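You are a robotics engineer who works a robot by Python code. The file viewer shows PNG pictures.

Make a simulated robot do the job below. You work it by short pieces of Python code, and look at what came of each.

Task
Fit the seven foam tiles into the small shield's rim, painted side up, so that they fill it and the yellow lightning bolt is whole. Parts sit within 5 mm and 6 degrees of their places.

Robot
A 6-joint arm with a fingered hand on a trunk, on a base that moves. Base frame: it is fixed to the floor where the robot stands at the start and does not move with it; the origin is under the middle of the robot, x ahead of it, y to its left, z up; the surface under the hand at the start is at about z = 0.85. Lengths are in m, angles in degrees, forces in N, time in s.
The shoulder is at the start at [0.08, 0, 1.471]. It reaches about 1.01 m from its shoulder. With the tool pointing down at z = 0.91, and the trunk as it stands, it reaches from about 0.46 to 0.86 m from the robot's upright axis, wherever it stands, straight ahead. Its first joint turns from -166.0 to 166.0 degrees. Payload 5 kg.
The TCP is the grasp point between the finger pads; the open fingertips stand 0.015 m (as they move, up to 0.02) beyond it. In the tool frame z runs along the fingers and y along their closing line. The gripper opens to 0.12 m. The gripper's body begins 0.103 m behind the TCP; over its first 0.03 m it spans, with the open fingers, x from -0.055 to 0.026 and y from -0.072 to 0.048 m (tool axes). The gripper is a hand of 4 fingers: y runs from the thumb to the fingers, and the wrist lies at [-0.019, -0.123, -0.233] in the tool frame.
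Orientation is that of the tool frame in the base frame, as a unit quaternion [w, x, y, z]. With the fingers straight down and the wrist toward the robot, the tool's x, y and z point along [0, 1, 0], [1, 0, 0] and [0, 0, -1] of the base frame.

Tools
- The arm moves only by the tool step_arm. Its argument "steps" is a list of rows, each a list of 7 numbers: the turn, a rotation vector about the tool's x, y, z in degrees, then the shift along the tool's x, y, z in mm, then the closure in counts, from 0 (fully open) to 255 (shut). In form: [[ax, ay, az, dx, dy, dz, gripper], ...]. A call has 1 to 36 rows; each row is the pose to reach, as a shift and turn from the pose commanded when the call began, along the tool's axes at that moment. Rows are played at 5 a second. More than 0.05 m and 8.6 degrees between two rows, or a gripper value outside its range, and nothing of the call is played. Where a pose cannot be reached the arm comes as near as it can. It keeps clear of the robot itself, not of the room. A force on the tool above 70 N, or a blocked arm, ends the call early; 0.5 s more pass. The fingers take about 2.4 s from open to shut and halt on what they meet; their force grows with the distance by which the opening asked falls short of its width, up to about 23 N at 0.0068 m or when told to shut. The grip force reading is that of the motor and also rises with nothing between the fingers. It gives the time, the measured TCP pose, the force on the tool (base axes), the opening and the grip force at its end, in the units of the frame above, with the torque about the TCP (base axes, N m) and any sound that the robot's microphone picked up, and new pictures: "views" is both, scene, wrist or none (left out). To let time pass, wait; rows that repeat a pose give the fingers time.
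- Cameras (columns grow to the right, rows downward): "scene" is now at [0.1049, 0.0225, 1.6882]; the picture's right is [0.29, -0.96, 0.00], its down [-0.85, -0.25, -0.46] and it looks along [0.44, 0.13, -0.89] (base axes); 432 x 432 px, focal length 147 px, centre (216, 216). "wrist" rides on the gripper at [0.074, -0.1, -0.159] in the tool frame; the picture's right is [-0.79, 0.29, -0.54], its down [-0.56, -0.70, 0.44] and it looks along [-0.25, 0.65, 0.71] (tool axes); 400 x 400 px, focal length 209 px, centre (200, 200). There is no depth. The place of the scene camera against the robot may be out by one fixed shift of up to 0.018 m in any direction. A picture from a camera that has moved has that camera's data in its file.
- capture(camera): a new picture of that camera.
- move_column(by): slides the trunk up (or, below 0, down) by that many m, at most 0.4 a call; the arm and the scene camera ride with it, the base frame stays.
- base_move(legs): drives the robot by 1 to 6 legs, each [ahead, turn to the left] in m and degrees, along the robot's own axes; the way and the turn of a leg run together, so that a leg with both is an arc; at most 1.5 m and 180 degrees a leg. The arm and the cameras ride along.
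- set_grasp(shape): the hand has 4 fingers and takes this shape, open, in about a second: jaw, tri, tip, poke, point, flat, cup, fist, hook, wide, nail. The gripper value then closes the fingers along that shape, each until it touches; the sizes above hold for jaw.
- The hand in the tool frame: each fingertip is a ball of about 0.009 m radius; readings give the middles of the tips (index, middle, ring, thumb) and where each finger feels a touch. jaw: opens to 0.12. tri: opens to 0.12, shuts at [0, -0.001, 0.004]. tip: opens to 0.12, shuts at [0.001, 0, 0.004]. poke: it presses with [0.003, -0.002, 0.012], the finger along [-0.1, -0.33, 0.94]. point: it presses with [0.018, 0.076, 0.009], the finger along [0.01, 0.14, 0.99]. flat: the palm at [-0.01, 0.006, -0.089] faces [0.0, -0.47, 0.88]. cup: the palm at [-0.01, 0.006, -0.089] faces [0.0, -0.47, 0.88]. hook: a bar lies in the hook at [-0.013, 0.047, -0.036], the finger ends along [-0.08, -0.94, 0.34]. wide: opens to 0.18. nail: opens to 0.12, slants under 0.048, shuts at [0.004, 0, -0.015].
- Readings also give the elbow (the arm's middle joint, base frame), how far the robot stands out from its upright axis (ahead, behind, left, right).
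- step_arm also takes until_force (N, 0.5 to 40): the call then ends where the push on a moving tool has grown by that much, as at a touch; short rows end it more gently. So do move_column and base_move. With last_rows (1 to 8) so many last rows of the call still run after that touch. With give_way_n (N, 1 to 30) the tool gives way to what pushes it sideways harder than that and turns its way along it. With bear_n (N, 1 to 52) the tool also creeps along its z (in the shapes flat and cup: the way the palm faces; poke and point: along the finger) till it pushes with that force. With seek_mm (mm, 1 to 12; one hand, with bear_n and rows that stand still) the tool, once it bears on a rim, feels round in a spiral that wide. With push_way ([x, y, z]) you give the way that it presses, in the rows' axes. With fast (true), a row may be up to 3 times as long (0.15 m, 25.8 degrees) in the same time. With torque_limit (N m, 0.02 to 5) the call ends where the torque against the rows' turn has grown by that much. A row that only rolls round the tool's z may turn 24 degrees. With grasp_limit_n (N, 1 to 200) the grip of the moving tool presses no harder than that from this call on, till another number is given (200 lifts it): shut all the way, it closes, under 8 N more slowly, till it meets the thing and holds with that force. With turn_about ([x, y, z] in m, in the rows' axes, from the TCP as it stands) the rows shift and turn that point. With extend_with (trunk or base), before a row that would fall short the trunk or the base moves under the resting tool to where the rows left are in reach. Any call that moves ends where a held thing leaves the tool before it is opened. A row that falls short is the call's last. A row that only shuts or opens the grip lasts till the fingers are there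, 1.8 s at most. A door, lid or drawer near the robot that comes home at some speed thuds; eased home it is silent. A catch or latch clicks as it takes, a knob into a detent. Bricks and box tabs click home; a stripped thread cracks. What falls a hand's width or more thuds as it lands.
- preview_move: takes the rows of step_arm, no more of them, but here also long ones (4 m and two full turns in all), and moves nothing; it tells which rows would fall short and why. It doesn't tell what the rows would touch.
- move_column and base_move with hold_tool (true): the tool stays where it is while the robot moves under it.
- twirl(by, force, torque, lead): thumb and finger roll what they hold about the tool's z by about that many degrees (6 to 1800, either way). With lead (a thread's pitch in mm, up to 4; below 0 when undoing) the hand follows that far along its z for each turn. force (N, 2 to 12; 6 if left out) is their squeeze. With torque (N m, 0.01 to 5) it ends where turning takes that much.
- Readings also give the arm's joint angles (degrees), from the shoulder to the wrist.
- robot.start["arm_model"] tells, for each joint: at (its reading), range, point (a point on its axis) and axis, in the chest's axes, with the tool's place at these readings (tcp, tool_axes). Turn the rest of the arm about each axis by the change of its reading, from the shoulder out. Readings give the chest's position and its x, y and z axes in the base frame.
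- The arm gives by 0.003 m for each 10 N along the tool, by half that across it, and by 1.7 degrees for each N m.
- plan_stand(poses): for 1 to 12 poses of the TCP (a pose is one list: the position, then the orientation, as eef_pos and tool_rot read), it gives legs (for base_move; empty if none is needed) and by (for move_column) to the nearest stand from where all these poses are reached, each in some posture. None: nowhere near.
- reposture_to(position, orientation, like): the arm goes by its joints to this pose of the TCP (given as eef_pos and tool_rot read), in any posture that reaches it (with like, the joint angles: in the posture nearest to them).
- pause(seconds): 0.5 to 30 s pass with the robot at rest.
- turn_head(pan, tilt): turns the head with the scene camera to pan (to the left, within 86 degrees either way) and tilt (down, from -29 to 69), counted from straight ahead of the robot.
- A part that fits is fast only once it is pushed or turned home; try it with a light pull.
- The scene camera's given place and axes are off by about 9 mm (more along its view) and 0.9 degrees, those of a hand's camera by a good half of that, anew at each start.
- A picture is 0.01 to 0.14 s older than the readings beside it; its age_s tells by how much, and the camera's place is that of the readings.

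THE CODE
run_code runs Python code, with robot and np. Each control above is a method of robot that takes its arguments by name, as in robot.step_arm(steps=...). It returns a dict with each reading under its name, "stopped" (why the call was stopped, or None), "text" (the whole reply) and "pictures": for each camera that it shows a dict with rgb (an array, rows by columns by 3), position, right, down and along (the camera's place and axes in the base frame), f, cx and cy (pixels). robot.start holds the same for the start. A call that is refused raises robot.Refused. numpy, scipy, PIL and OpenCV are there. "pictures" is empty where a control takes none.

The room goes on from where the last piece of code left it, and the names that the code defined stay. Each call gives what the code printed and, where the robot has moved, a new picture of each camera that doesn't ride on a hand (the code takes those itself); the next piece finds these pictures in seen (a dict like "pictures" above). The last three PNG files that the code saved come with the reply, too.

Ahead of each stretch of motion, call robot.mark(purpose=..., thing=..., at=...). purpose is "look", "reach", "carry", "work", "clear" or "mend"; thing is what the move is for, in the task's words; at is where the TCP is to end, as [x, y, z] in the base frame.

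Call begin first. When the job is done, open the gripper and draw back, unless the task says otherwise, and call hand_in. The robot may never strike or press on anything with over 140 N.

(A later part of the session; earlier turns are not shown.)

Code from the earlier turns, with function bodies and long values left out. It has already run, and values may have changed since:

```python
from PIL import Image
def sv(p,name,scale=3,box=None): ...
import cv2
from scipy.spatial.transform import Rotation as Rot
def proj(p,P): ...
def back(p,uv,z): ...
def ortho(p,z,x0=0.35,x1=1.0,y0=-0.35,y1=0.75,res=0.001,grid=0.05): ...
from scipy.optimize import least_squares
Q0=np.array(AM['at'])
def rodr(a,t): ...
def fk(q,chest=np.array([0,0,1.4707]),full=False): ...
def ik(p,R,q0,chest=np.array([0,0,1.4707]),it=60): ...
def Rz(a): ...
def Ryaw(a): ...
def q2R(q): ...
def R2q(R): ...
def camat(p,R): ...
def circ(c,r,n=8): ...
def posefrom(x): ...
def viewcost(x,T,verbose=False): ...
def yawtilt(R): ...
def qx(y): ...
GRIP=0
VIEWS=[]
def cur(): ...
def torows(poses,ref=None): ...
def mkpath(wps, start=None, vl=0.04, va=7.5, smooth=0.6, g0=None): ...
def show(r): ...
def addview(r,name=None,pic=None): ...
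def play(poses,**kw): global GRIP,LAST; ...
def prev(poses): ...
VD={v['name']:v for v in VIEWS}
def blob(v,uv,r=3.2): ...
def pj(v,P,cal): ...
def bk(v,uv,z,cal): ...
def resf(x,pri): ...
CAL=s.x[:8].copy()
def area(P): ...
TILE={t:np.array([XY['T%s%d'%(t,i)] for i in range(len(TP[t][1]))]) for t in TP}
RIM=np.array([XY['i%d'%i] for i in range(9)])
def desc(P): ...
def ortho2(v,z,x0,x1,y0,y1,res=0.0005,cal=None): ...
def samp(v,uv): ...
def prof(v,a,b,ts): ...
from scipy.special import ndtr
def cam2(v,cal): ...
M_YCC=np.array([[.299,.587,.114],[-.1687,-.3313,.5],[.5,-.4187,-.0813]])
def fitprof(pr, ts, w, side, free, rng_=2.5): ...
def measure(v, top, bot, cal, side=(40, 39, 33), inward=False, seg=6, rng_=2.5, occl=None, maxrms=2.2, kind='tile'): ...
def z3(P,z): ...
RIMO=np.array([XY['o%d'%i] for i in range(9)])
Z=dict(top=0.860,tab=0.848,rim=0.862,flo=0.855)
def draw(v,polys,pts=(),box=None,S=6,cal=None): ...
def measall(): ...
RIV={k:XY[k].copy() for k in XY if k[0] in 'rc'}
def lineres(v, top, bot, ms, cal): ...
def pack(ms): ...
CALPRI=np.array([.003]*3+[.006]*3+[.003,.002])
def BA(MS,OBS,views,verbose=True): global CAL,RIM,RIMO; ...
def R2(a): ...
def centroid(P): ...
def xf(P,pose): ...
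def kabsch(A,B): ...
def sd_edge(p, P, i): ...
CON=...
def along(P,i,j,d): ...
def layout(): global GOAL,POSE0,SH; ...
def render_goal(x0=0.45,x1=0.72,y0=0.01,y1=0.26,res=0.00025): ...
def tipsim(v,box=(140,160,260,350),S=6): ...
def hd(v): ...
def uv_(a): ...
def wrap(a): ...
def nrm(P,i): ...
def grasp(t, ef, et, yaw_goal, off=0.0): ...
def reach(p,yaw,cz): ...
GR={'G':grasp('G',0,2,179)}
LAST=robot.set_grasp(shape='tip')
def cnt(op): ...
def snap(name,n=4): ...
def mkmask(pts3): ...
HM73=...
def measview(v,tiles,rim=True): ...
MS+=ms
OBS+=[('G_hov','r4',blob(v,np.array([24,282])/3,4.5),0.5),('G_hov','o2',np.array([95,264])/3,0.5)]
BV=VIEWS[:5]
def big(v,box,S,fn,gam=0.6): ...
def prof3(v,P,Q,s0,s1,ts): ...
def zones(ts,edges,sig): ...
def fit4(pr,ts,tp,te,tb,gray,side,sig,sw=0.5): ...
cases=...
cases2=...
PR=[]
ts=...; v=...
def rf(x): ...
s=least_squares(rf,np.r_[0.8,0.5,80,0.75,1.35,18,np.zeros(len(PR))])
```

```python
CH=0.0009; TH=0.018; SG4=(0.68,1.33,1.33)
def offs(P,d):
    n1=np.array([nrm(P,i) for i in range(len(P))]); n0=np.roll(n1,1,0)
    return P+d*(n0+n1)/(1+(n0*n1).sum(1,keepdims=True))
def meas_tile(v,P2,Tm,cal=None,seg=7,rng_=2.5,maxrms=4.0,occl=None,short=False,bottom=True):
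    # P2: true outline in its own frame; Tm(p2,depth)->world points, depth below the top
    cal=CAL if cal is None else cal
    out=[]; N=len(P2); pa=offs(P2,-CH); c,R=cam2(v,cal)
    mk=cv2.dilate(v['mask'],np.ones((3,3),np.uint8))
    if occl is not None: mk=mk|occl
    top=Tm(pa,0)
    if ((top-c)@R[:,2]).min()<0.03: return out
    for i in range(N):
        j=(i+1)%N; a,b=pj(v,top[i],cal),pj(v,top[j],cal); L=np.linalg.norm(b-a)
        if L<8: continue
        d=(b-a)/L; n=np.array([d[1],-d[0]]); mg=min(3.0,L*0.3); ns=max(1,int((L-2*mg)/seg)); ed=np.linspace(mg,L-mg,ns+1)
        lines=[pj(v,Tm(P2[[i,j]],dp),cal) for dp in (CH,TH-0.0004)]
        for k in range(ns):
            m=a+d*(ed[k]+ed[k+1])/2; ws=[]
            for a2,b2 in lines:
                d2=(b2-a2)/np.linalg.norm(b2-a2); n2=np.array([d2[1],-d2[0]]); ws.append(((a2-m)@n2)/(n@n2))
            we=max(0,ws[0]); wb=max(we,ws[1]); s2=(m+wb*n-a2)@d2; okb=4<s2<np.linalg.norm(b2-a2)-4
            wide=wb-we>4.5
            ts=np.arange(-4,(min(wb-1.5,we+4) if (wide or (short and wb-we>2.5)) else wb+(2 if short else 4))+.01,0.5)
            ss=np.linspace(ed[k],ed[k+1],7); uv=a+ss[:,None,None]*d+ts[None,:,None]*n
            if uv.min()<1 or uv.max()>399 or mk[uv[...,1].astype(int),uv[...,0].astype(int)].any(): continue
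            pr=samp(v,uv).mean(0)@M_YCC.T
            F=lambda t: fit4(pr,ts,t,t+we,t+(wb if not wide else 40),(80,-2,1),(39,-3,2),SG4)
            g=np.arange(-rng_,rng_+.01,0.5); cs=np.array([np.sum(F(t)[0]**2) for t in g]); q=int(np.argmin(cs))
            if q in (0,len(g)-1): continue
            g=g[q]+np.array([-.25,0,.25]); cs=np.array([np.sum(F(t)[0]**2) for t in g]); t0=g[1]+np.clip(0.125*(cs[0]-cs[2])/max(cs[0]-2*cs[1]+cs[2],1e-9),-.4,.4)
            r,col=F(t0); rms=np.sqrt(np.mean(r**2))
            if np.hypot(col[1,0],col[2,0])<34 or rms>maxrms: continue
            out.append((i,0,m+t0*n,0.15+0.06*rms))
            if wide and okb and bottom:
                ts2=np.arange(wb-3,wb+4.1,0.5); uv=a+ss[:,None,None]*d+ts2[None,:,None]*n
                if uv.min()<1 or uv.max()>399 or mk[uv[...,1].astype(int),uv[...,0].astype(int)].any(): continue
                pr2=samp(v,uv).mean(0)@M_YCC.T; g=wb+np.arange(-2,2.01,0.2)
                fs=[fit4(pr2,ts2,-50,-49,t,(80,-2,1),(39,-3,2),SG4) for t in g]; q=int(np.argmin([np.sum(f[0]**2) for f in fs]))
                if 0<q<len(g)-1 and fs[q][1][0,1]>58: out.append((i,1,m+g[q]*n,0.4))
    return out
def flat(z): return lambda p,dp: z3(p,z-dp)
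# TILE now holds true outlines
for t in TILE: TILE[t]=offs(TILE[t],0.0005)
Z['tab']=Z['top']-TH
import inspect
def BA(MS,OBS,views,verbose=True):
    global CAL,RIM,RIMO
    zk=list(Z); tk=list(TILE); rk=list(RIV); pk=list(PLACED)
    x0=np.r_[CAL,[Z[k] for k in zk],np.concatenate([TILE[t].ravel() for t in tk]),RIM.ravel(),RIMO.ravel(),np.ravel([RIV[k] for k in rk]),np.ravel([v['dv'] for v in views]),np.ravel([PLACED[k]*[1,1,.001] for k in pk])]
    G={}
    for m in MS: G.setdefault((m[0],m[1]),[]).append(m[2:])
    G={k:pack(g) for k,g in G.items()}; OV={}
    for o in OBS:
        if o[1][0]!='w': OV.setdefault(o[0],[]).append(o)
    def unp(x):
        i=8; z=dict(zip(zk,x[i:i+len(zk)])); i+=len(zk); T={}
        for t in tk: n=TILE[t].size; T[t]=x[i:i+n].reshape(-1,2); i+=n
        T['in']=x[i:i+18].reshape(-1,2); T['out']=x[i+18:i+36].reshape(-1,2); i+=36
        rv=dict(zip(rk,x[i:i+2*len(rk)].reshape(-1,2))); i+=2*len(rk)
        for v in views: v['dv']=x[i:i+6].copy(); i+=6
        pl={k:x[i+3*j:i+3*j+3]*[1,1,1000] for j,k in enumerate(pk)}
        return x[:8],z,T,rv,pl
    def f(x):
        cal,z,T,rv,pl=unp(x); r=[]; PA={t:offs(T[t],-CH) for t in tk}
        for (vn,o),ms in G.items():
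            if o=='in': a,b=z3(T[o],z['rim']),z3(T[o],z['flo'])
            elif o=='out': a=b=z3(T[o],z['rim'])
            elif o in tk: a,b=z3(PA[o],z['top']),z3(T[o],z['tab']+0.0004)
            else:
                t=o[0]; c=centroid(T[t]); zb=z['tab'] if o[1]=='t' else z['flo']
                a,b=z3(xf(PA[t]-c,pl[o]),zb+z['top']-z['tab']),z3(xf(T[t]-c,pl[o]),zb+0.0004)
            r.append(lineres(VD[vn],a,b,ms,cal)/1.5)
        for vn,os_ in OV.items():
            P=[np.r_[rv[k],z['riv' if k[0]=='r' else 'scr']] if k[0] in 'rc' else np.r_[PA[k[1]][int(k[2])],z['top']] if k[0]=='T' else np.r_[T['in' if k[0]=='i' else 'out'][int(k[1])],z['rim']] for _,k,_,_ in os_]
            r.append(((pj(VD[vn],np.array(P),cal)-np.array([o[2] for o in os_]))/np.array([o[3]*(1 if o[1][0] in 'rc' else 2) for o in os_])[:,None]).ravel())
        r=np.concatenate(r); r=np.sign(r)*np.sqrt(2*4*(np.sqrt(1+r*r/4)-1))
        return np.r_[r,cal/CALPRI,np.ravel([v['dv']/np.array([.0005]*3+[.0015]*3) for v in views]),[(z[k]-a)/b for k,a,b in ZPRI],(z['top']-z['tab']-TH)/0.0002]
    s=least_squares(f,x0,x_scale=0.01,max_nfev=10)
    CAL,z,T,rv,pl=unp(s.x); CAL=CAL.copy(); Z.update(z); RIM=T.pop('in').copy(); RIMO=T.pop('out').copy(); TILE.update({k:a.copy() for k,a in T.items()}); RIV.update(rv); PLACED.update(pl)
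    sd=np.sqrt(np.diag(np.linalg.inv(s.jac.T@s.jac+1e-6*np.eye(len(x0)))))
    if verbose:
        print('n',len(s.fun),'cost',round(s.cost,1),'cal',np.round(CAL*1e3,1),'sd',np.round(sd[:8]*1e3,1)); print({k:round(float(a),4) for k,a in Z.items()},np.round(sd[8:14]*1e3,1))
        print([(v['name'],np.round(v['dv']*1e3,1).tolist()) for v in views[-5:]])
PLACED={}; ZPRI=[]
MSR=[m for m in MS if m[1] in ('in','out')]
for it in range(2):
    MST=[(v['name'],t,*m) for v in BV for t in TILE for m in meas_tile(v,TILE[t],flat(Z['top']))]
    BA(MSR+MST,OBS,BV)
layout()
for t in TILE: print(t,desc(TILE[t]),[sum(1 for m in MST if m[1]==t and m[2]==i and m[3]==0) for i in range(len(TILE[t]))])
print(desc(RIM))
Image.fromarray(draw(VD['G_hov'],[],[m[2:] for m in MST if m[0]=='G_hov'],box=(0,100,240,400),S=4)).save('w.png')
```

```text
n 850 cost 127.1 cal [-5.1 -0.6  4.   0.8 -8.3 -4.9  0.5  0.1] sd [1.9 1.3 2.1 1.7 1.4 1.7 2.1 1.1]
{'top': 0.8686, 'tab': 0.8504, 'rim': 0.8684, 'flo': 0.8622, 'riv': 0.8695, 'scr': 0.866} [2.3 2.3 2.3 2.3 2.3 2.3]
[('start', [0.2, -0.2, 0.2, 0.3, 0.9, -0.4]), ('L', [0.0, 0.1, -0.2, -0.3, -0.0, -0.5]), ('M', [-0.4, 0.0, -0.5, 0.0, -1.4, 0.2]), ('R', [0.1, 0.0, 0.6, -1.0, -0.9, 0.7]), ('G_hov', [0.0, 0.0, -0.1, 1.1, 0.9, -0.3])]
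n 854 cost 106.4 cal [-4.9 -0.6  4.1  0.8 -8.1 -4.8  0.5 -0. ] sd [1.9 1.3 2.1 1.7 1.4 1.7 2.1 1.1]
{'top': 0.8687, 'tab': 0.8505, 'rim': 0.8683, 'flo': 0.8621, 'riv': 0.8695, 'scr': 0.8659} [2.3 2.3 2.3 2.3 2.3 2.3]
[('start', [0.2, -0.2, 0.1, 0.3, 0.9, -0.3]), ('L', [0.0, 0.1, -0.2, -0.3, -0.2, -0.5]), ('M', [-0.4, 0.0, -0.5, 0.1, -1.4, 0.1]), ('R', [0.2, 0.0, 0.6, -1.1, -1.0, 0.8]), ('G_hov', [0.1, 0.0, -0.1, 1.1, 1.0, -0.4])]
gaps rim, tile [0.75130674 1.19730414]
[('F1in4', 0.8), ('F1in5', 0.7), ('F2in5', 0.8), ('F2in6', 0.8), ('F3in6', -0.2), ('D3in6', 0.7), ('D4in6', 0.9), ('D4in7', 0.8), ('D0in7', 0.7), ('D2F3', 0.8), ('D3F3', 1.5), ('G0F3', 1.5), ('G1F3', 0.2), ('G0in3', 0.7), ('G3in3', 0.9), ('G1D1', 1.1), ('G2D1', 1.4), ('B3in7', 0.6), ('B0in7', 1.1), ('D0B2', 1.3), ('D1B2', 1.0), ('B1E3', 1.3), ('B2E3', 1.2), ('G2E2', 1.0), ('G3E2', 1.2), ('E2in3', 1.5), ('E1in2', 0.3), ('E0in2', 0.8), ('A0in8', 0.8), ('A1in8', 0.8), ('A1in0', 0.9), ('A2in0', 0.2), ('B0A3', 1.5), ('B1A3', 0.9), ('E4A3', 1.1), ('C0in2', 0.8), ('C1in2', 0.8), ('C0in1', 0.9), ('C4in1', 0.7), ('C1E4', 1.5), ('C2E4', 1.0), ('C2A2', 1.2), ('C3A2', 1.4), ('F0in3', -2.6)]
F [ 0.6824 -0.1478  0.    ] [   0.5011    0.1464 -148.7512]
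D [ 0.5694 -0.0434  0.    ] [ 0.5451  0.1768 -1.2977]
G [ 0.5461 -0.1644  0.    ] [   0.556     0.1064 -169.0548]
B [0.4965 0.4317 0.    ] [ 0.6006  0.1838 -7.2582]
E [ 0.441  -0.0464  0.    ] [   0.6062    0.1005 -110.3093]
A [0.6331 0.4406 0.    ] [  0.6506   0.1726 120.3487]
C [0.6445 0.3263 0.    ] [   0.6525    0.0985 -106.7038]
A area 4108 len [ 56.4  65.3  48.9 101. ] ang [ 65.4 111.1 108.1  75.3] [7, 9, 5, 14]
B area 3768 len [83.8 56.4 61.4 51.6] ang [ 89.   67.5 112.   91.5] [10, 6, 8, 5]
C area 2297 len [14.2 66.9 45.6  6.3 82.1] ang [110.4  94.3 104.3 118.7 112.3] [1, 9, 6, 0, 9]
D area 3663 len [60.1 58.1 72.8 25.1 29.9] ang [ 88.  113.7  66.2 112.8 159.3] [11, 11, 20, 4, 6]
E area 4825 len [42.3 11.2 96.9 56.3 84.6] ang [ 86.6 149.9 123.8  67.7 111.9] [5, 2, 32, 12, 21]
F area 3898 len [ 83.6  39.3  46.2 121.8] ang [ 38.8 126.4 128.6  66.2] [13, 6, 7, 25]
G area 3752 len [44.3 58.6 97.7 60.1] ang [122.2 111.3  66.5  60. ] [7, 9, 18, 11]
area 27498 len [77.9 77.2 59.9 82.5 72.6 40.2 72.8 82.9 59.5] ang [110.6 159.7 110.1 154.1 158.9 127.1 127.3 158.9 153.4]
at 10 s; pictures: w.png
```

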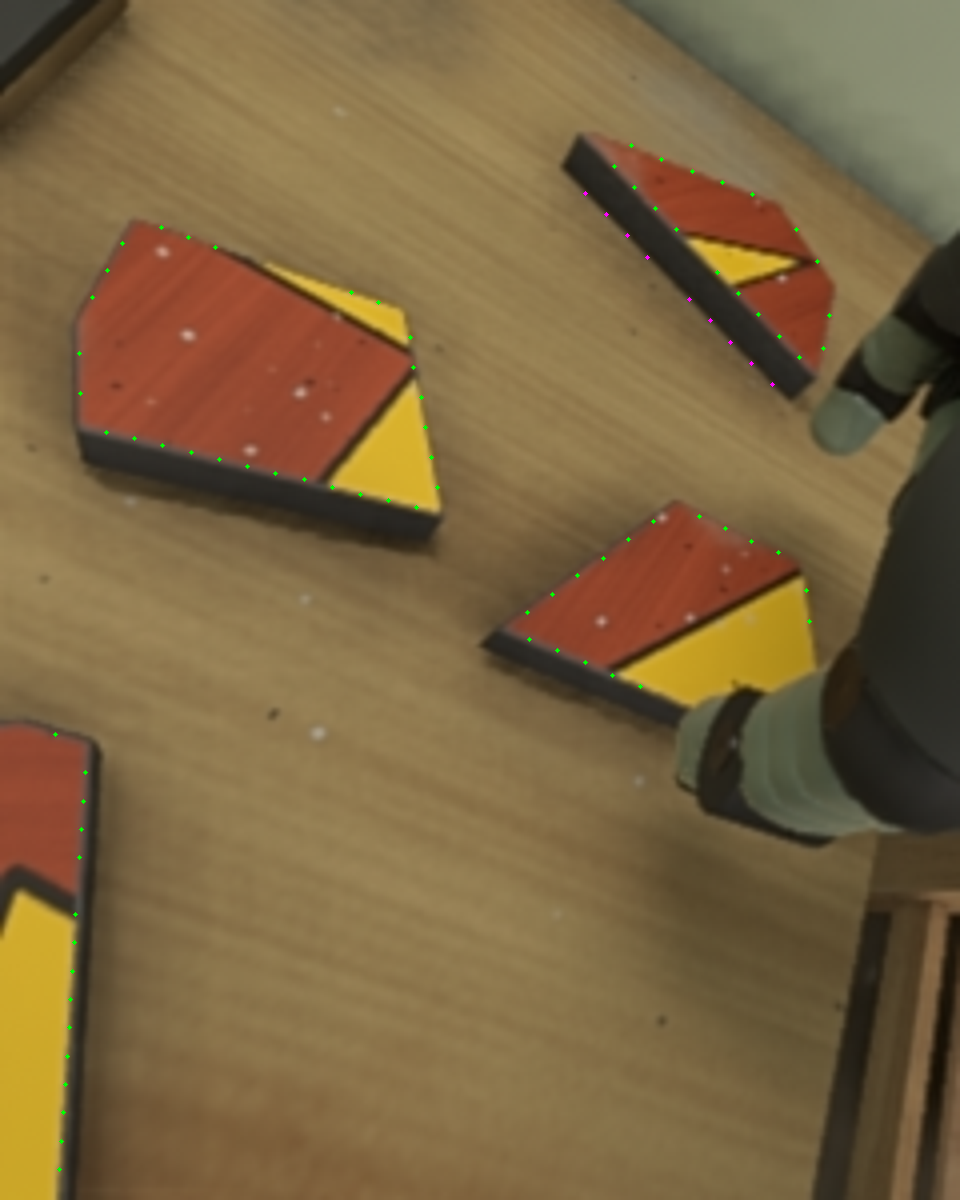

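```python
# F has a short fifth edge at its tip: cut it as the rim does
CON=[c for c in CON if c!=('F',0,'in',3)]; layout()
def camfit():
    global CP2,CR2
    CP2=np.mean([v['tR'].T@(v['position']-v['tp']) for v in VIEWS],0); CR2=Rot.from_matrix([v['tR'].T@v['R0'] for v in VIEWS]).mean().as_matrix()
camfit(); print(CP2)
def toolof(v):
    tR=v['R0']@CR2.T; return v['position']-tR@CP2,tR
CMD=toolof(VD['G_hov']); LOG=[]
def cur(): return CMD
def play(poses,**kw):
    global LAST,GRIP,CMD
    rows=torows(poses); assert len(rows)<=36,len(rows)
    r=robot.step_arm(steps=rows,**kw); LAST=r; GRIP=rows[-1][6]; show(r)
    CMD=(np.array(poses[-1][0]),poses[-1][1])
    if r['stopped']: print(r['text']); CMD=(np.array(r['eef_pos']),q2R(r['tool_rot']))
    return r
def snap(name,n=6,mask=None,sync=False):
    global CMD
    ims=[robot.capture(camera='wrist')['pictures']['wrist'] for _ in range(n)]
    p=dict(ims[-1]); p['rgb']=np.mean([i['rgb'] for i in ims[1:]],0).round().astype(np.uint8)
    v=addview(LAST,name,p); R_=np.array([v['right'],v['down'],v['along']]).T; u_,s_,vt_=np.linalg.svd(R_); v['R0']=u_@vt_; v['dv']=np.zeros(6); v['mask']=HM73 if mask is None else mask; VD[name]=v
    tp,tR=toolof(v); v['cmd']=CMD
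    print(name,'picture-cmd',np.round((tp-CMD[0])*1e3,2),np.round(Rot.from_matrix(tR@CMD[1].T).as_rotvec(degrees=True),2),'reading-cmd',np.round((v['tp']-CMD[0])*1e3,2),np.round(Rot.from_matrix(v['tR']@CMD[1].T).as_rotvec(degrees=True),2))
    if sync: CMD=(tp,tR)
    return v
def Rg(yaw,tilt=2.0): return Ryaw(yaw)@Rot.from_euler('x',-tilt,degrees=True).as_matrix()
print(Rg(0)[:,1])
TIPM=np.array([0.0004,-0.0008,0.0045])
def pickpose(t,g,h,tilt=2.0):
    R=Rg(wrap(g['a']),tilt); return np.r_[POSE0[t][:2]+g['c'],Z['tab']+h]-R@TIPM,R
g=GR['G']=grasp('G',0,2,178); print(g)
p,R=pickpose('G',g,0.0128)
for cz in (1.53,1.54,1.55,1.56):
    Rp=Rz(GOAL['G'][2])@R; pp=np.r_[xf(g['c'],GOAL['G'])+[.003,0],p[2]+0.0116]
    q0,e=reach(pp,178,cz); print(cz,[(np.round(ik(pp+[0,0,dz],Rp,q0,np.array([0,0,cz]))[0][[3,5,6]]),round(ik(pp+[0,0,dz],Rp,q0,np.array([0,0,cz]))[1],4)) for dz in (0,.02,.035)])
path=mkpath([(p,R,GRIP)],vl=0.015)+[(p,R,255)]
r=play(path,grasp_limit_n=8); print(r['text'])
v=snap('G_grip'); Image.fromarray(draw(v,[z3(offs(TILE[t],-CH),Z['top']) for t in 'GFD'],box=(0,50,300,350),S=4)).save('w.png')
```

```text
gaps rim, tile [0.87976001 1.10021485]
[('F1in4', 0.7), ('F1in5', 0.7), ('F2in5', 1.1), ('F2in6', 1.1), ('F3in6', 0.5), ('D3in6', 0.8), ('D4in6', 1.0), ('D4in7', 0.8), ('D0in7', 0.8), ('D2F3', 0.9), ('D3F3', 1.2), ('G0F3', 1.9), ('G1F3', 0.3), ('G0in3', 0.8), ('G3in3', 0.9), ('G1D1', 1.0), ('G2D1', 1.2), ('B3in7', 0.6), ('B0in7', 1.2), ('D0B2', 1.2), ('D1B2', 1.0), ('B1E3', 1.1), ('B2E3', 1.1), ('G2E2', 0.9), ('G3E2', 1.2), ('E2in3', 1.5), ('E1in2', 0.4), ('E0in2', 0.9), ('A0in8', 0.9), ('A1in8', 0.9), ('A1in0', 1.0), ('A2in0', 0.4), ('B0A3', 1.3), ('B1A3', 0.8), ('E4A3', 1.0), ('C0in2', 0.9), ('C1in2', 0.9), ('C0in1', 1.1), ('C4in1', 0.9), ('C1E4', 1.5), ('C2E4',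 1.0), ('C2A2', 1.1), ('C3A2', 1.2)]
F [ 0.6824 -0.1478  0.    ] [   0.5011    0.1461 -149.1903]
D [ 0.5694 -0.0434  0.    ] [ 0.5452  0.1768 -1.487 ]
G [ 0.5461 -0.1644  0.    ] [   0.5559    0.1065 -169.1225]
B [0.4965 0.4317 0.    ] [ 0.6006  0.1838 -7.3184]
E [ 0.441  -0.0464  0.    ] [   0.6061    0.1005 -110.3419]
A [0.6331 0.4406 0.    ] [  0.6505   0.1725 120.3108]
C [0.6445 0.3263 0.    ] [   0.6524    0.0986 -106.7364]
[ 0.07368083 -0.10066351 -0.15943868]
[0.99939083 0.         0.0348995 ]
{'c': array([ 0.0033465 , -0.00059021]), 'a': np.float64(347.1225261203116), 'w': np.float64(0.05360480098445629), 'info': 'fric 12 10 margins [25.7 18.6] [51.4 46.3]'}
1.53 [(array([  20., -104., -167.]), np.float64(0.0)), (array([  33., -113., -166.]), np.float64(0.0)), (array([  39., -115., -165.]), np.float64(0.0154))]
1.54 [(array([   8.,  -97., -168.]), np.float64(0.0035)), (array([  28., -110., -167.]), np.float64(0.0)), (array([  35., -115., -166.]), np.float64(0.0))]
1.55 [(array([  19., -103., -168.]), np.float64(0.0113)), (array([   5.,  -96., -169.]), np.float64(0.0001)), (array([   2.,  -63., -172.]), np.float64(1.1996))]
1.56 [(array([  19., -102., -168.]), np.float64(0.0165)), (array([  16., -101., -168.]), np.float64(0.0035)), (array([  24., -107., -167.]), np.float64(0.0))]
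{'stopped': None, 'clock': 16.4, 'eef_pos': [0.5532, -0.1635, 0.8814], 'wrist_force': [0.8, 2.9, 18.6], 'opening': 0.0367, 'finger_force': 7.6, 'joint angles': [24.8, -1.9, 0.0, 104.9, 9.1, -62.3, -13.3]} yaw/tilt [np.float64(-12.8), array([-1. , -4.6])]
clock: 16.4
eef_pos: [0.5532, -0.1635, 0.8814]
tool_rot: [0.032, 0.781, 0.624, 0.026]
wrist_force: [0.8, 2.9, 18.6]
torque: [-0.08, -0.97, 0.13]
opening: 0.0367
finger_force: 7.6
shape: tip
fingertips: [[0.0004, 0.0431, 0.0051], [-0.0118, -0.0039, -0.0568], [-0.033, -0.0081, -0.0662], [0.0002, -0.0067, 0.002]]
touch: [[0.0048, 0.0467, 0.0152], -, -, -]
joint angles: [24.8, -1.9, 0.0, 104.9, 9.1, -62.3, -13.3]
elbow: [0.1057, -0.0127, 1.0617]
joints allow a turn about the tool's z of: [120.0, -120.0]
trunk travel left (down, up): [-0.75, 0.09]
robot x, y, heading: [-0.0027, -0.0016, 0.0]
stands out: [0.618, 0.296, 0.338, 0.338]
chest position: [-0.0018, 0.0025, 1.4709]
chest axes: [[1.0, 0.0, 0.0018], [0.0, 1.0, -0.0008], [-0.0018, 0.0008, 1.0]]
head pan, tilt: [16.7, 62.5]
G_grip picture-cmd [ 4.01  1.08 12.4 ] [-0.52 -2.62  0.2 ] reading-cmd [ 3.2   2.06 13.6 ] [-0.57 -2.66  0.13]
at 21 s; pictures: scene, w.png
```

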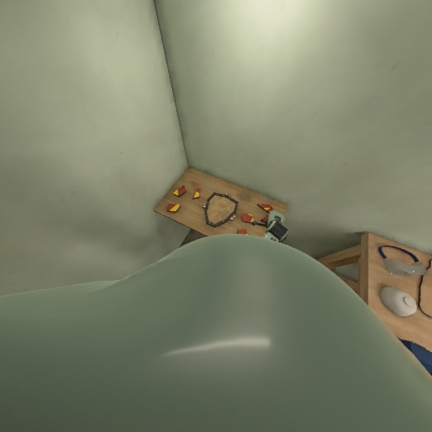

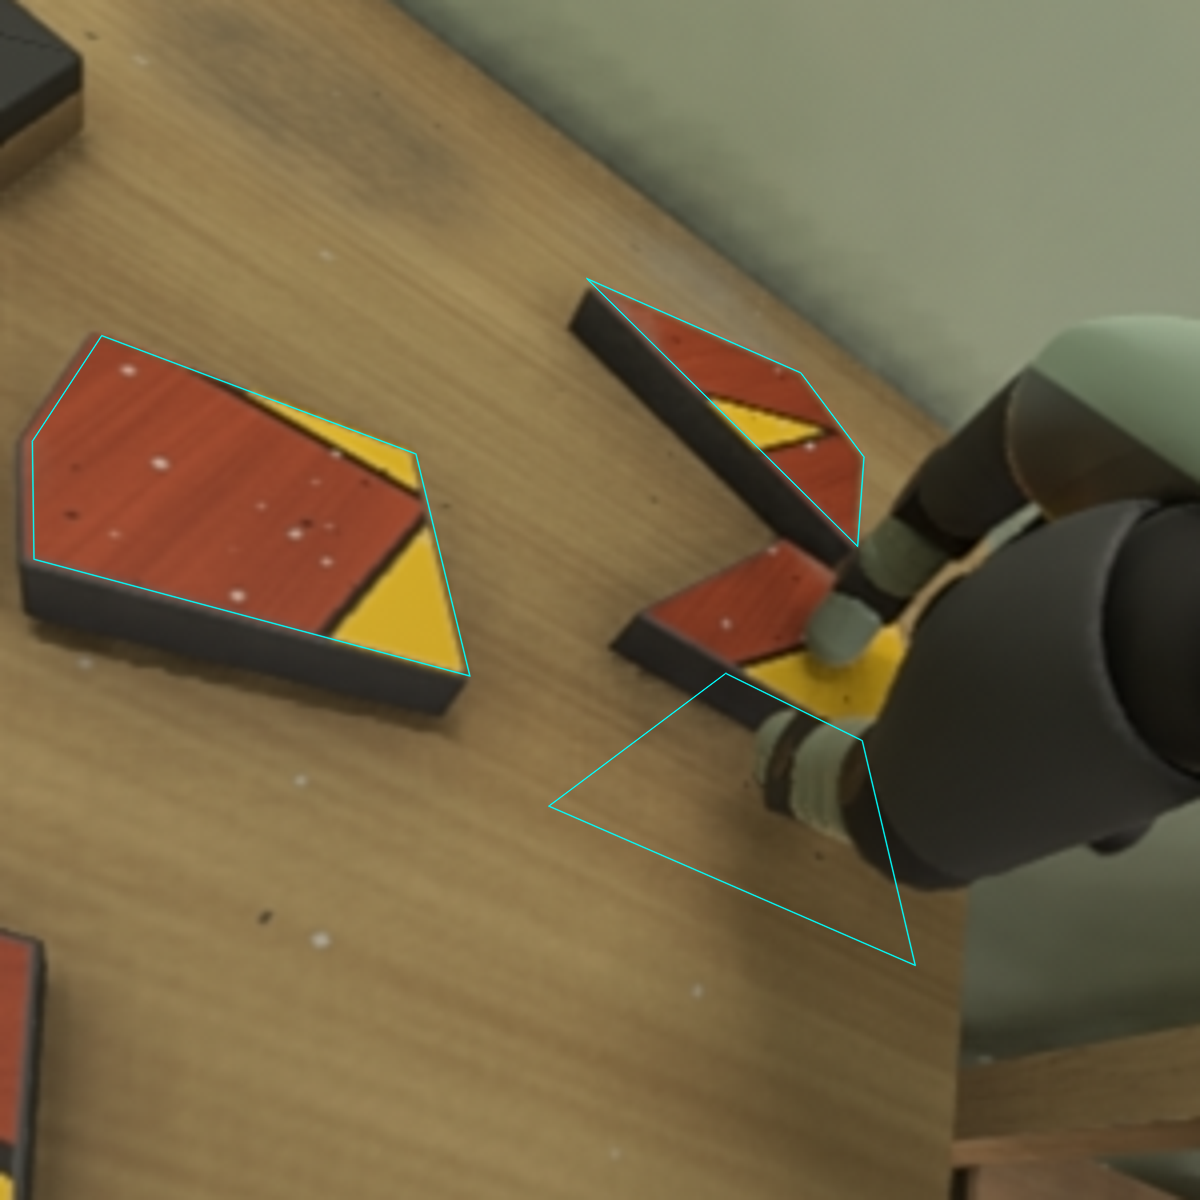

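```python
v=VD['G_grip']; big(v,(130,100,260,240),9,'a.png')
print(torows(path,ref=toolof(VD['G_hov'])))
for nm,uv,z in (('G3top',(643,612),Z['top']),('G3bot',(612,648),Z['tab']),('G0',(783,538),Z['top']),('edge',(820,716),Z['top']),('D2',(464,672),Z['top']),('D3',(26,560),Z['top'])): print(nm,np.round(bk(v,np.array(uv)/4,z,CAL),4))
print(TILE['G'],TILE['D'])
tp,tR=toolof(v); print([np.round(tp+tR@np.array(t),4) for t in v['tips']],tp+tR@[0.0048,0.0467,0.0152])
```

```text
[[-0.265, -0.003, 0.116, -0.18, 0.03, 5.28, 97], [-0.848, -0.01, 0.372, -0.57, 0.1, 16.9, 97], [-1.528, -0.018, 0.671, -1.02, 0.18, 30.46, 97], [-2.094, -0.025, 0.919, -1.4, 0.24, 41.73, 97], [-2.354, -0.028, 1.033, -1.58, 0.27, 46.93, 97], [-2.354, -0.028, 1.033, -1.58, 0.27, 46.93, 255]]
G3top [ 0.6502 -0.1084  0.8687]
G3bot [ 0.6503 -0.1068  0.8505]
G0 [ 0.7258 -0.1493  0.8687]
edge [ 0.6472 -0.1713  0.8687]
D2 [ 0.5996 -0.0728  0.8687]
D3 [0.5786 0.0014 0.8687]
[[ 0.5769299  -0.14685876]
 [ 0.57425838 -0.19106735]
 [ 0.51845885 -0.20906398]
 [ 0.52807731 -0.11187098]] [[ 0.59216524 -0.00285971]
 [ 0.59927206 -0.06258273]
 [ 0.54914841 -0.09204657]
 [ 0.54076048 -0.01973997]
 [ 0.56258345 -0.00742296]]
[array([ 0.5964, -0.1736,  0.8786]), array([ 0.5431, -0.1742,  0.9365]), array([ 0.5336, -0.1938,  0.9455]), array([ 0.5477, -0.1629,  0.8777])] [ 0.60168221 -0.17027117  0.86885181]
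at 21 s; pictures: a.png
```

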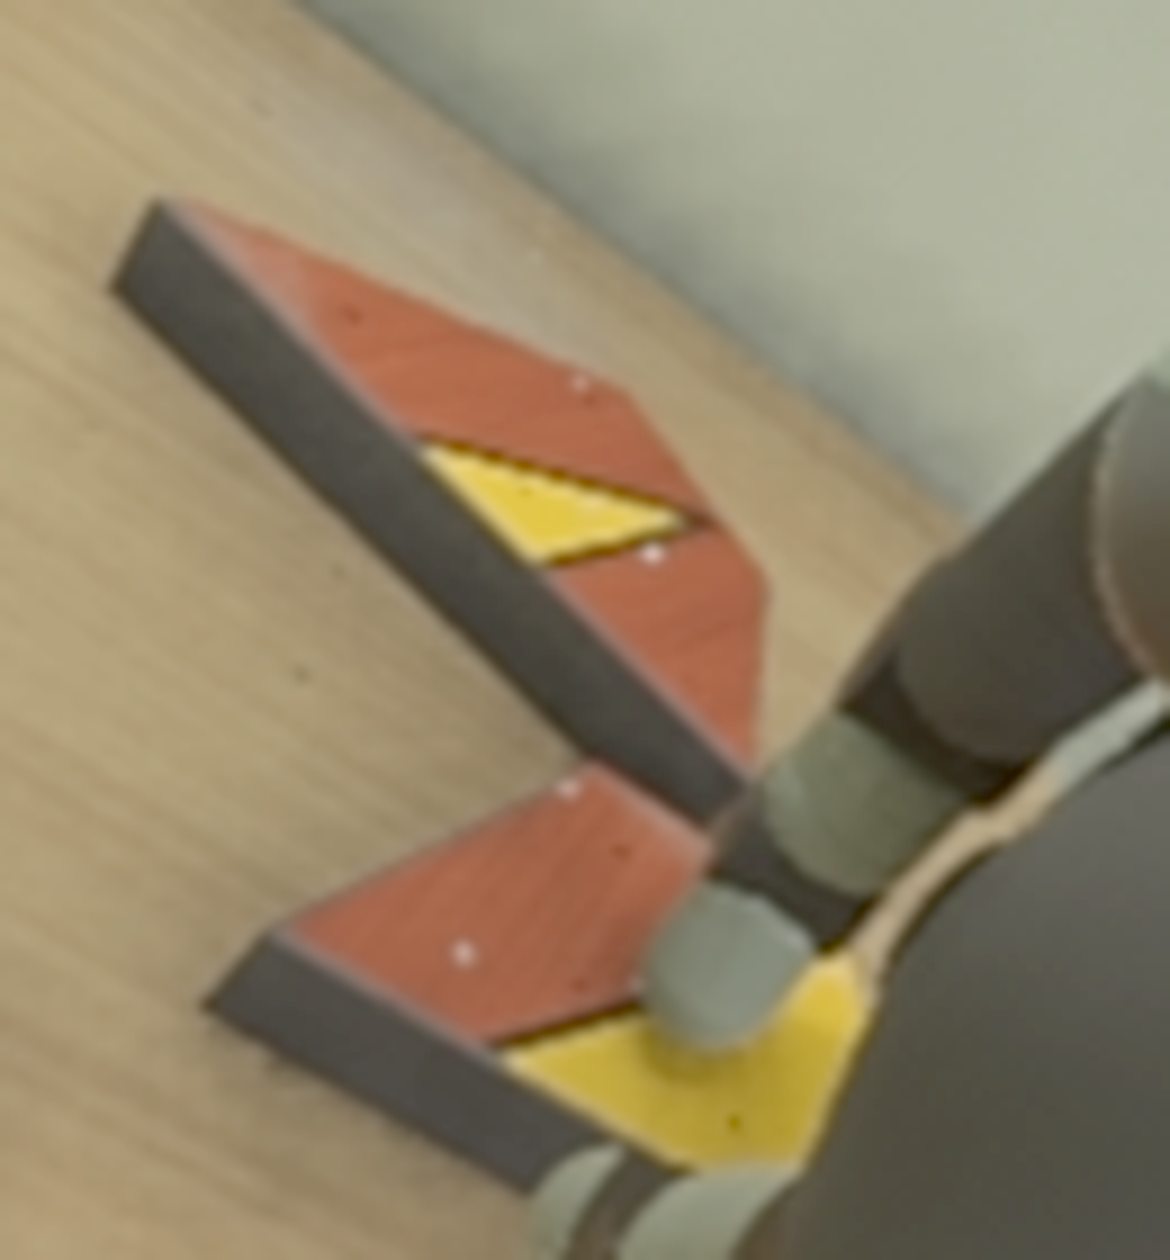

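```python
for nm,uv,z in (('G3top',(643,612),Z['top']),('G3bot',(612,648),Z['tab']),('G0',(783,538),Z['top']),('edge',(820,716),Z['top']),('D2',(464,672),Z['top']),('D3',(26,560),Z['top'])): print(nm,np.round(bk(v,np.array(uv)/4+[0,50],z,CAL),4))
def fit_tile(v,t,pose,ztop,rngs=(3,2,1.5),**kw):
    pose=np.array(pose,float); P=SH[t]; pa=offs(P,-CH)
    for rg in rngs:
        ms=meas_tile(v,P,lambda p,dp:z3(xf(p,pose),ztop-dp),rng_=rg,**kw)
        if len(ms)<4: print('few',t,len(ms)); return pose,ms,None
        pk=pack(ms); p0=pose.copy()
        s=least_squares(lambda x:np.r_[lineres(v,z3(xf(pa,x),ztop),z3(xf(P,x),ztop-TH+.0004),pk,CAL),(x-p0)/[.004,.004,4]],pose,x_scale=[.001,.001,1],loss='soft_l1'); pose=s.x
    sd=np.sqrt(np.diag(np.linalg.inv(s.jac.T@s.jac)))
    print(t,'pose',np.round(pose*[1e3,1e3,1],2),'sd',np.round(sd*[1e3,1e3,1],2),'n',np.bincount([m[0] for m in ms if m[1]==0],minlength=len(P)),'rms %.2f'%np.sqrt(np.mean(s.fun**2)))
    return pose,ms,sd
v['mask']=mkmask([(1200,440),(860,380),(770,420),(690,495),(630,580),(603,615),(612,648),(650,650),(690,605),(650,690),(590,682),(565,705),(572,755),(690,820),(720,815),(945,740),(1080,930),(1200,1025)])
k=kabsch(SH['G'][[3,0]],np.array([bk(v,np.array(uv)/4+[0,50],Z['top'],CAL)[:2] for uv in ((640,612),(783,538))]))
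pg,ms,_=fit_tile(v,'G',k,Z['top']); print(POSE0['G'])
for t in 'DF': fit_tile(v,t,POSE0[t],Z['top']); print(POSE0[t])
Image.fromarray(draw(v,[z3(xf(offs(SH['G'],-CH),pg),Z['top'])],ms,box=(130,100,260,260),S=7)).save('w.png')
```

```text
G3top [ 0.5832 -0.1227  0.8687]
G3bot [ 0.5827 -0.1228  0.8505]
G0 [ 0.6301 -0.159   0.8687]
edge [ 0.5754 -0.1763  0.8687]
D2 [ 0.5503 -0.0892  0.8687]
D3 [ 0.5411 -0.0195  0.8687]
G pose [ 597.47 -174.68   -3.7 ] sd [0.39 0.2  0.61] n [1 0 5 4] rms 1.61
[ 0.54611755 -0.16444096  0.        ]
D pose [569.26 -42.4   -0.09] sd [0.05 0.05 0.1 ] n [ 5  7 15  0  3] rms 0.51
[ 0.56938009 -0.04343941  0.        ]
F pose [ 681.8  -146.64    0.31] sd [0.17 0.27 0.3 ] n [6 2 1 9] rms 1.13
[ 0.68244439 -0.14778911  0.        ]
at 21 s; pictures: w.png
```

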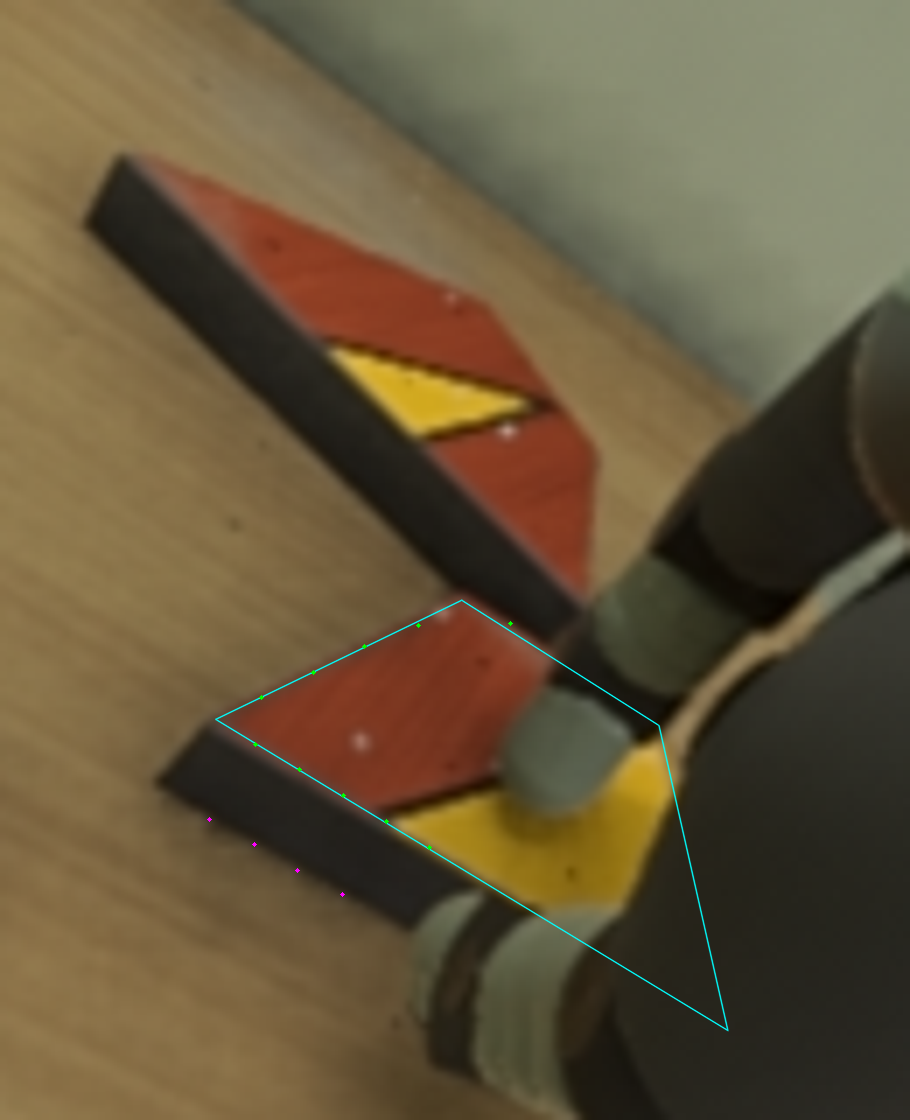

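```python
p0,Rc=CMD; yv=np.r_[uv_(-13),0]
pnew=np.r_[pg[:2]-0.024*yv[:2]+g['c'],0.900]
robot.mark(purpose='mend',thing='foam tile G (right of third row)',at=pnew.tolist())
up=np.array([0,0,1.])
path=[(p0+0.004*up,Rc,103),(p0+0.009*up,Rc,103),(p0+0.0105*up,Rc,103)]
path+=mkpath([(p0+0.0105*up-0.027*yv,Rc,103,0.008),(p0+0.030*up-0.027*yv,Rc,100,0.010),(pnew,Rg(-16.5),92,0.02)],start=path[-1][:2],g0=103,smooth=0.4)
print(len(path)); r=play(path,grasp_limit_n=200); print(r['fingertips'])
v=snap('G_hov3'); sv(v,'w.png',3)
```

```text
13
{'stopped': None, 'clock': 24.9, 'eef_pos': [0.577, -0.1677, 0.9026], 'wrist_force': [-0.2, -0.9, 0.2], 'opening': 0.0759, 'finger_force': 0.0, 'joint angles': [22.2, 2.8, 0.0, 104.4, 3.9, -68.4, -5.9]} yaw/tilt [np.float64(-16.5), array([-0.6, -2. ])]
[[0.0008, 0.0474, 0.005], [-0.0112, -0.0039, -0.0556], [-0.0325, -0.0095, -0.0654], [0.0006, -0.0487, 0.0031]]
G_hov3 picture-cmd [-0.57  2.74  0.37] [ 0.02 -0.1   0.08] reading-cmd [-0.43  2.17  2.6 ] [-0.05 -0.12 -0.01]
at 25 s; pictures: scene, w.png
```

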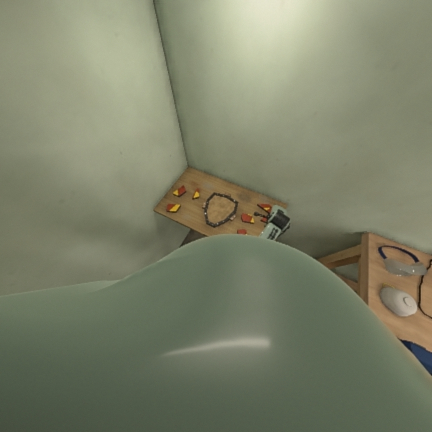

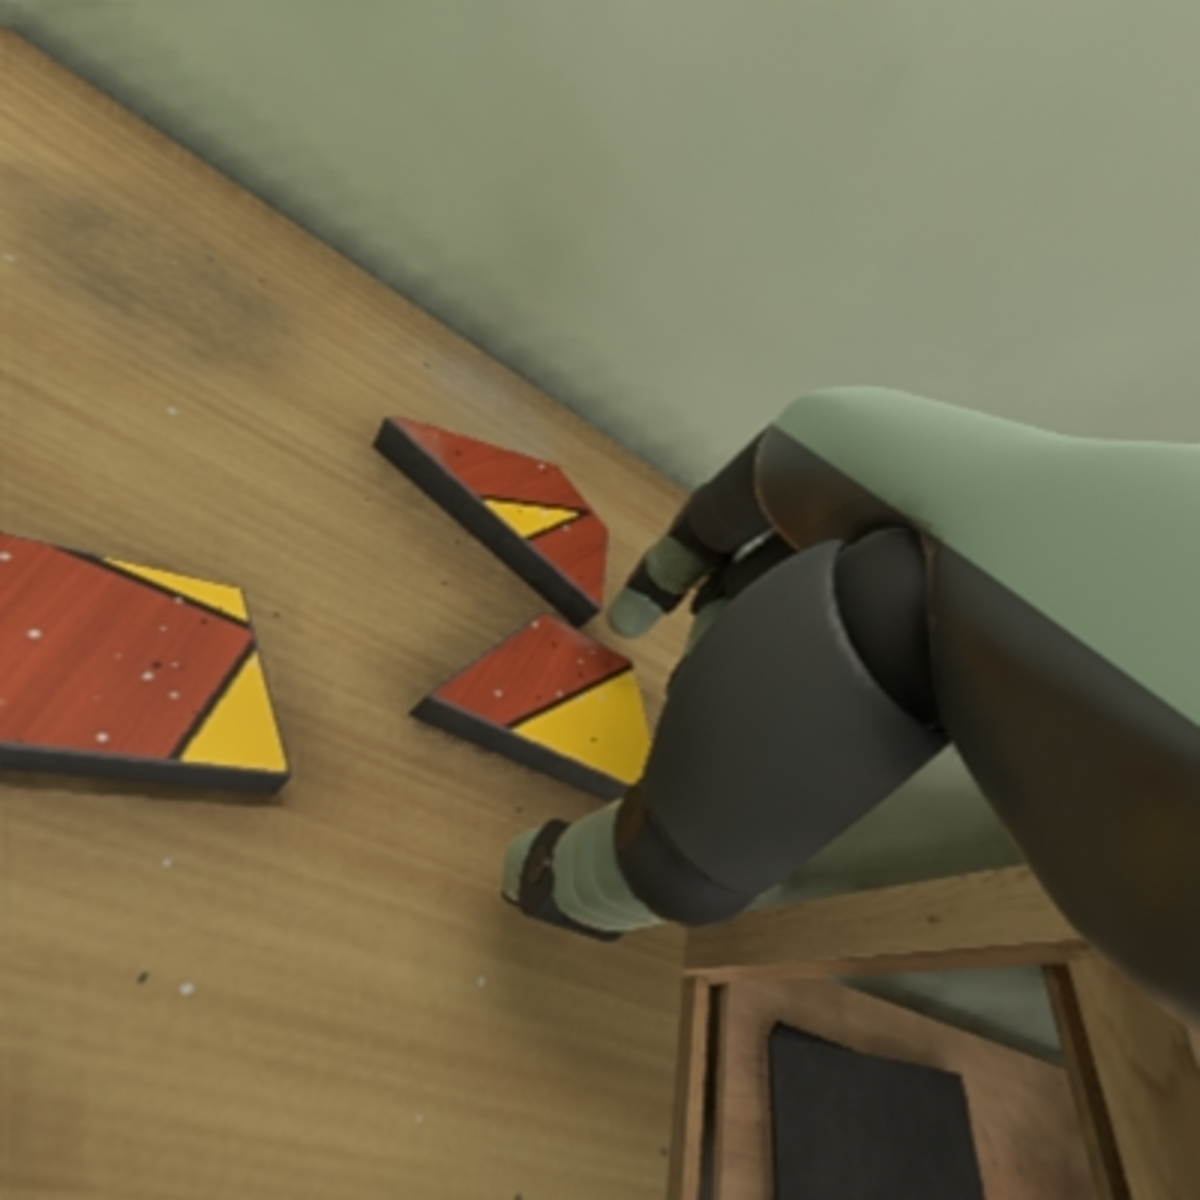

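```python
print(LAST['text'])
v['mask']=mkmask([(1200,440),(860,380),(770,420),(690,485),(640,560),(607,615),(625,645),(690,610),(660,700),(640,780),(615,800),(560,815),(508,835),(500,895),(560,930),(620,942),(720,928),(945,740),(1080,930),(1200,1025)])
k=kabsch(SH['G'][[3,0,1]],np.array([bk(v,np.array(uv)/3,Z['top'],CAL)[:2] for uv in ((428,695),(543,614),(632,664))]))
pg,ms,_=fit_tile(v,'G',k,Z['top'])
for t in 'DF': fit_tile(v,t,POSE0[t],Z['top']); print(POSE0[t])
print(xf(SH['G'],pg),TILE['F'])
Image.fromarray(draw(v,[z3(xf(offs(SH['G'],-CH),pg),Z['top'])],ms,box=(120,130,240,280),S=7)).save('w.png')
```

```text
clock: 24.9
eef_pos: [0.577, -0.1677, 0.9026]
tool_rot: [0.015, 0.801, 0.598, 0.011]
wrist_force: [-0.2, -0.9, 0.2]
torque: [-0.02, 0.01, -0.03]
opening: 0.0759
finger_force: 0.0
shape: tip
fingertips: [[0.0008, 0.0474, 0.005], [-0.0112, -0.0039, -0.0556], [-0.0325, -0.0095, -0.0654], [0.0006, -0.0487, 0.0031]]
joint angles: [22.2, 2.8, 0.0, 104.4, 3.9, -68.4, -5.9]
elbow: [0.1348, -0.0226, 1.0668]
joints allow a turn about the tool's z of: [110.0, -120.0]
trunk travel left (down, up): [-0.75, 0.09]
robot x, y, heading: [-0.0027, -0.0016, 0.0]
stands out: [0.645, 0.296, 0.338, 0.338]
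chest position: [-0.0, 0.0004, 1.4706]
chest axes: [[1.0, 0.0, 0.0], [0.0, 1.0, 0.0001], [0.0, -0.0001, 1.0]]
head pan, tilt: [16.7, 62.5]
G pose [ 598.05 -174.07   -2.81] sd [0.13 0.14 0.25] n [2 1 9 5] rms 1.01
D pose [569.26 -41.79   0.13] sd [0.06 0.08 0.15] n [ 5  7 12  0  0] rms 0.67
[ 0.56938009 -0.04343941  0.        ]
F pose [ 682.67 -146.19   -0.02] sd [0.13 0.21 0.22] n [ 6  3  1 11] rms 0.84
[ 0.68244439 -0.14778911  0.        ]
[[ 0.62968546 -0.15801578]
 [ 0.62485298 -0.2020406 ]
 [ 0.56823936 -0.21728406]
 [ 0.58260421 -0.12067845]] [[ 0.69383698 -0.07726214]
 [ 0.71311885 -0.15859053]
 [ 0.68768107 -0.18858434]
 [ 0.6414978  -0.18725229]]
at 25 s; pictures: w.png
```

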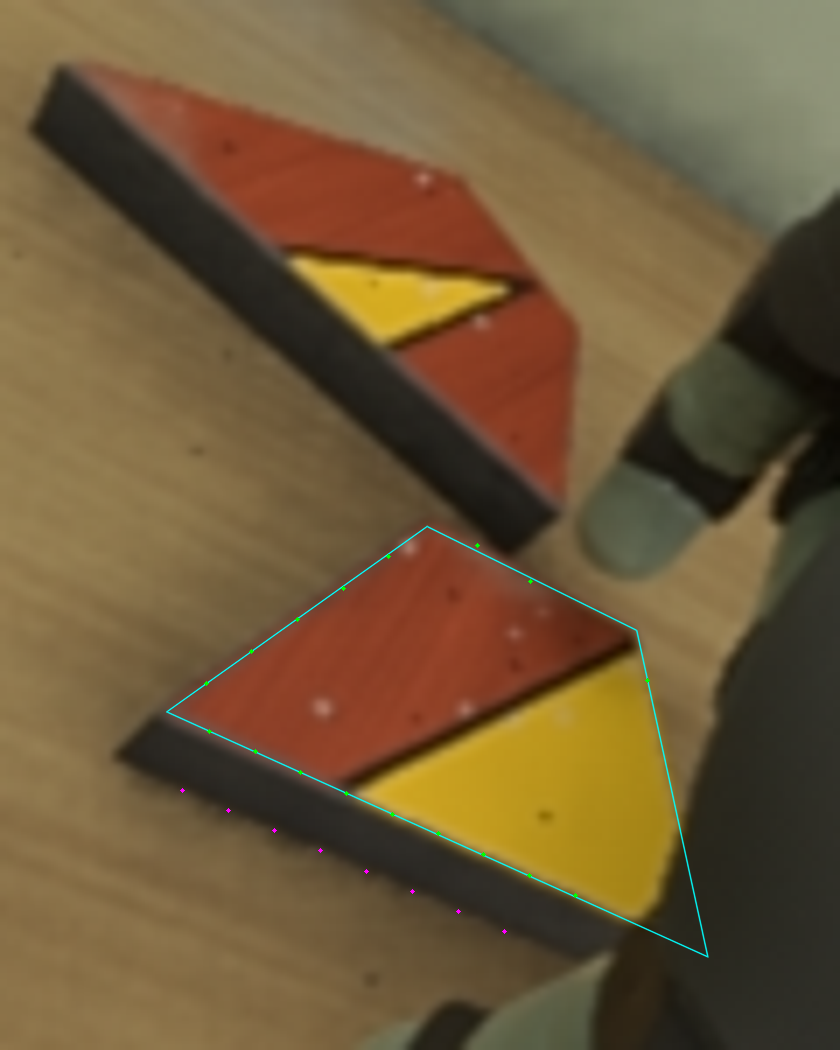

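```python
POSE={t:POSE0[t].copy() for t in POSE0}; POSE['G']=pg-[0,0.0016,0]
def Rg(yaw,tilt=2.0,roll=0.): return Ryaw(yaw)@Rot.from_euler('x',-tilt,degrees=True).as_matrix()@Rot.from_euler('y',roll,degrees=True).as_matrix()
def reachR(p,R,yaw,cz):
    ch=np.array([0,0,cz]); h=hd(p[:2]-[0.08,0]); q,e=ik(p+[0,0,.0],Ryaw(h),Q0,ch)
    for a in np.linspace(h,yaw,8)[1:]: q,e=ik(p,Rz(a-yaw)@R,q,ch,it=15)
    return ik(p,R,q,ch,it=60)
for t,ef,et,yg in (('F',1,3,172),('F',1,3,178),('G',0,2,180),('G',0,2,185)):
  g=grasp(t,ef,et,yg); print(t,yg,g['info'])
  for roll in (-20,-10,0,10,20):
    s=''
    for cz in (1.53,1.555):
      for dz in (0,0.025):
        q,e=reachR(np.r_[xf(g['c'],GOAL[t]),0.882+dz],Rg(yg,2,roll),yg,cz); s+=' | %s q4 %3.0f q6 %4.0f q7 %4.0f'%('ok' if e<1e-3 else 'NO',q[3],q[5],q[6])
    print('  roll',roll,s)
```

```text
F 172 fric 1 15 margins [11.7 27.6] [58.9 62.9]
  roll -20  | NO q4  59 q6 -115 q7 -166 | NO q4  64 q6 -115 q7 -163 | ok q4  52 q6 -112 q7 -168 | NO q4  59 q6 -115 q7 -166
  roll -10  | NO q4  57 q6 -115 q7 -159 | NO q4  62 q6 -115 q7 -157 | ok q4  50 q6 -113 q7 -162 | NO q4  57 q6 -115 q7 -159
  roll 0  | NO q4  52 q6 -115 q7 -154 | NO q4  58 q6 -115 q7 -152 | ok q4  44 q6 -112 q7 -156 | NO q4  52 q6 -115 q7 -154
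  roll 10  | NO q4  43 q6 -115 q7 -149 | NO q4  50 q6 -115 q7 -148 | ok q4  32 q6 -109 q7 -150 | NO q4  43 q6 -115 q7 -149
  roll 20  | ok q4  24 q6 -110 q7 -144 | NO q4  38 q6 -115 q7 -143 | NO q4  24 q6 -108 q7 -144 | ok q4  24 q6 -110 q7 -144
F 178 fric -8 7 margins [ 7.6 31.7] [55.8 66. ]
  roll -20  | NO q4  56 q6 -115 q7 -171 | NO q4  62 q6 -115 q7 -168 | NO q4  49 q6 -113 q7 -172 | NO q4  56 q6 -115 q7 -171
  roll -10  | NO q4  55 q6 -115 q7 -165 | NO q4  61 q6 -115 q7 -163 | ok q4  48 q6 -113 q7 -167 | NO q4  55 q6 -115 q7 -165
  roll 0  | NO q4  51 q6 -115 q7 -159 | NO q4  57 q6 -115 q7 -158 | ok q4  43 q6 -113 q7 -161 | NO q4  51 q6 -115 q7 -159
  roll 10  | NO q4  43 q6 -115 q7 -154 | NO q4  50 q6 -115 q7 -153 | ok q4  33 q6 -110 q7 -155 | NO q4  43 q6 -115 q7 -154
  roll 20  | ok q4  28 q6 -112 q7 -148 | NO q4  39 q6 -115 q7 -148 | NO q4  17 q6 -105 q7 -148 | ok q4  28 q6 -112 q7 -148
G 180 fric 10 7 margins [24.3 20. ] [50.2 47.4]
  roll -20  | NO q4  32 q6 -111 q7 -172 | NO q4  42 q6 -115 q7 -172 | NO q4  11 q6  -98 q7 -172 | NO q4  32 q6 -111 q7 -172
  roll -10  | NO q4  32 q6 -110 q7 -172 | NO q4  42 q6 -115 q7 -172 | NO q4  15 q6 -100 q7 -172 | NO q4  32 q6 -110 q7 -172
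  roll 0  | ok q4  25 q6 -108 q7 -168 | NO q4  38 q6 -115 q7 -167 | NO q4   2 q6  -93 q7 -170 | ok q4  25 q6 -108 q7 -168
  roll 10  | NO q4   5 q6  -98 q7 -162 | ok q4  28 q6 -113 q7 -161 | NO q4   7 q6  -97 q7 -162 | NO q4   5 q6  -98 q7 -162
  roll 20  | NO q4   2 q6  -99 q7 -154 | NO q4  19 q6 -110 q7 -155 | NO q4   7 q6 -100 q7 -154 | NO q4   2 q6  -99 q7 -154
G 185 fric 3 1 margins [20.9 23.4] [47.4 50.2]
  roll -20  | NO q4  28 q6 -110 q7 -172 | NO q4  39 q6 -115 q7 -172 | NO q4  22 q6 -105 q7 -172 | NO q4  28 q6 -110 q7 -172
  roll -10  | NO q4  29 q6 -110 q7 -172 | NO q4  40 q6 -115 q7 -172 | NO q4  18 q6 -102 q7 -172 | NO q4  29 q6 -110 q7 -172
  roll 0  | NO q4  25 q6 -108 q7 -172 | NO q4  38 q6 -115 q7 -171 | NO q4  25 q6 -106 q7 -172 | NO q4  25 q6 -108 q7 -172
  roll 10  | NO q4  16 q6 -104 q7 -165 | ok q4  30 q6 -114 q7 -165 | NO q4  22 q6 -106 q7 -165 | NO q4  16 q6 -104 q7 -165
  roll 20  | NO q4  19 q6 -108 q7 -158 | NO q4  17 q6 -108 q7 -158 | NO q4   4 q6  -98 q7 -157 | NO q4  19 q6 -108 q7 -158
at 25 s; pictures: none, as the robot has not moved
```

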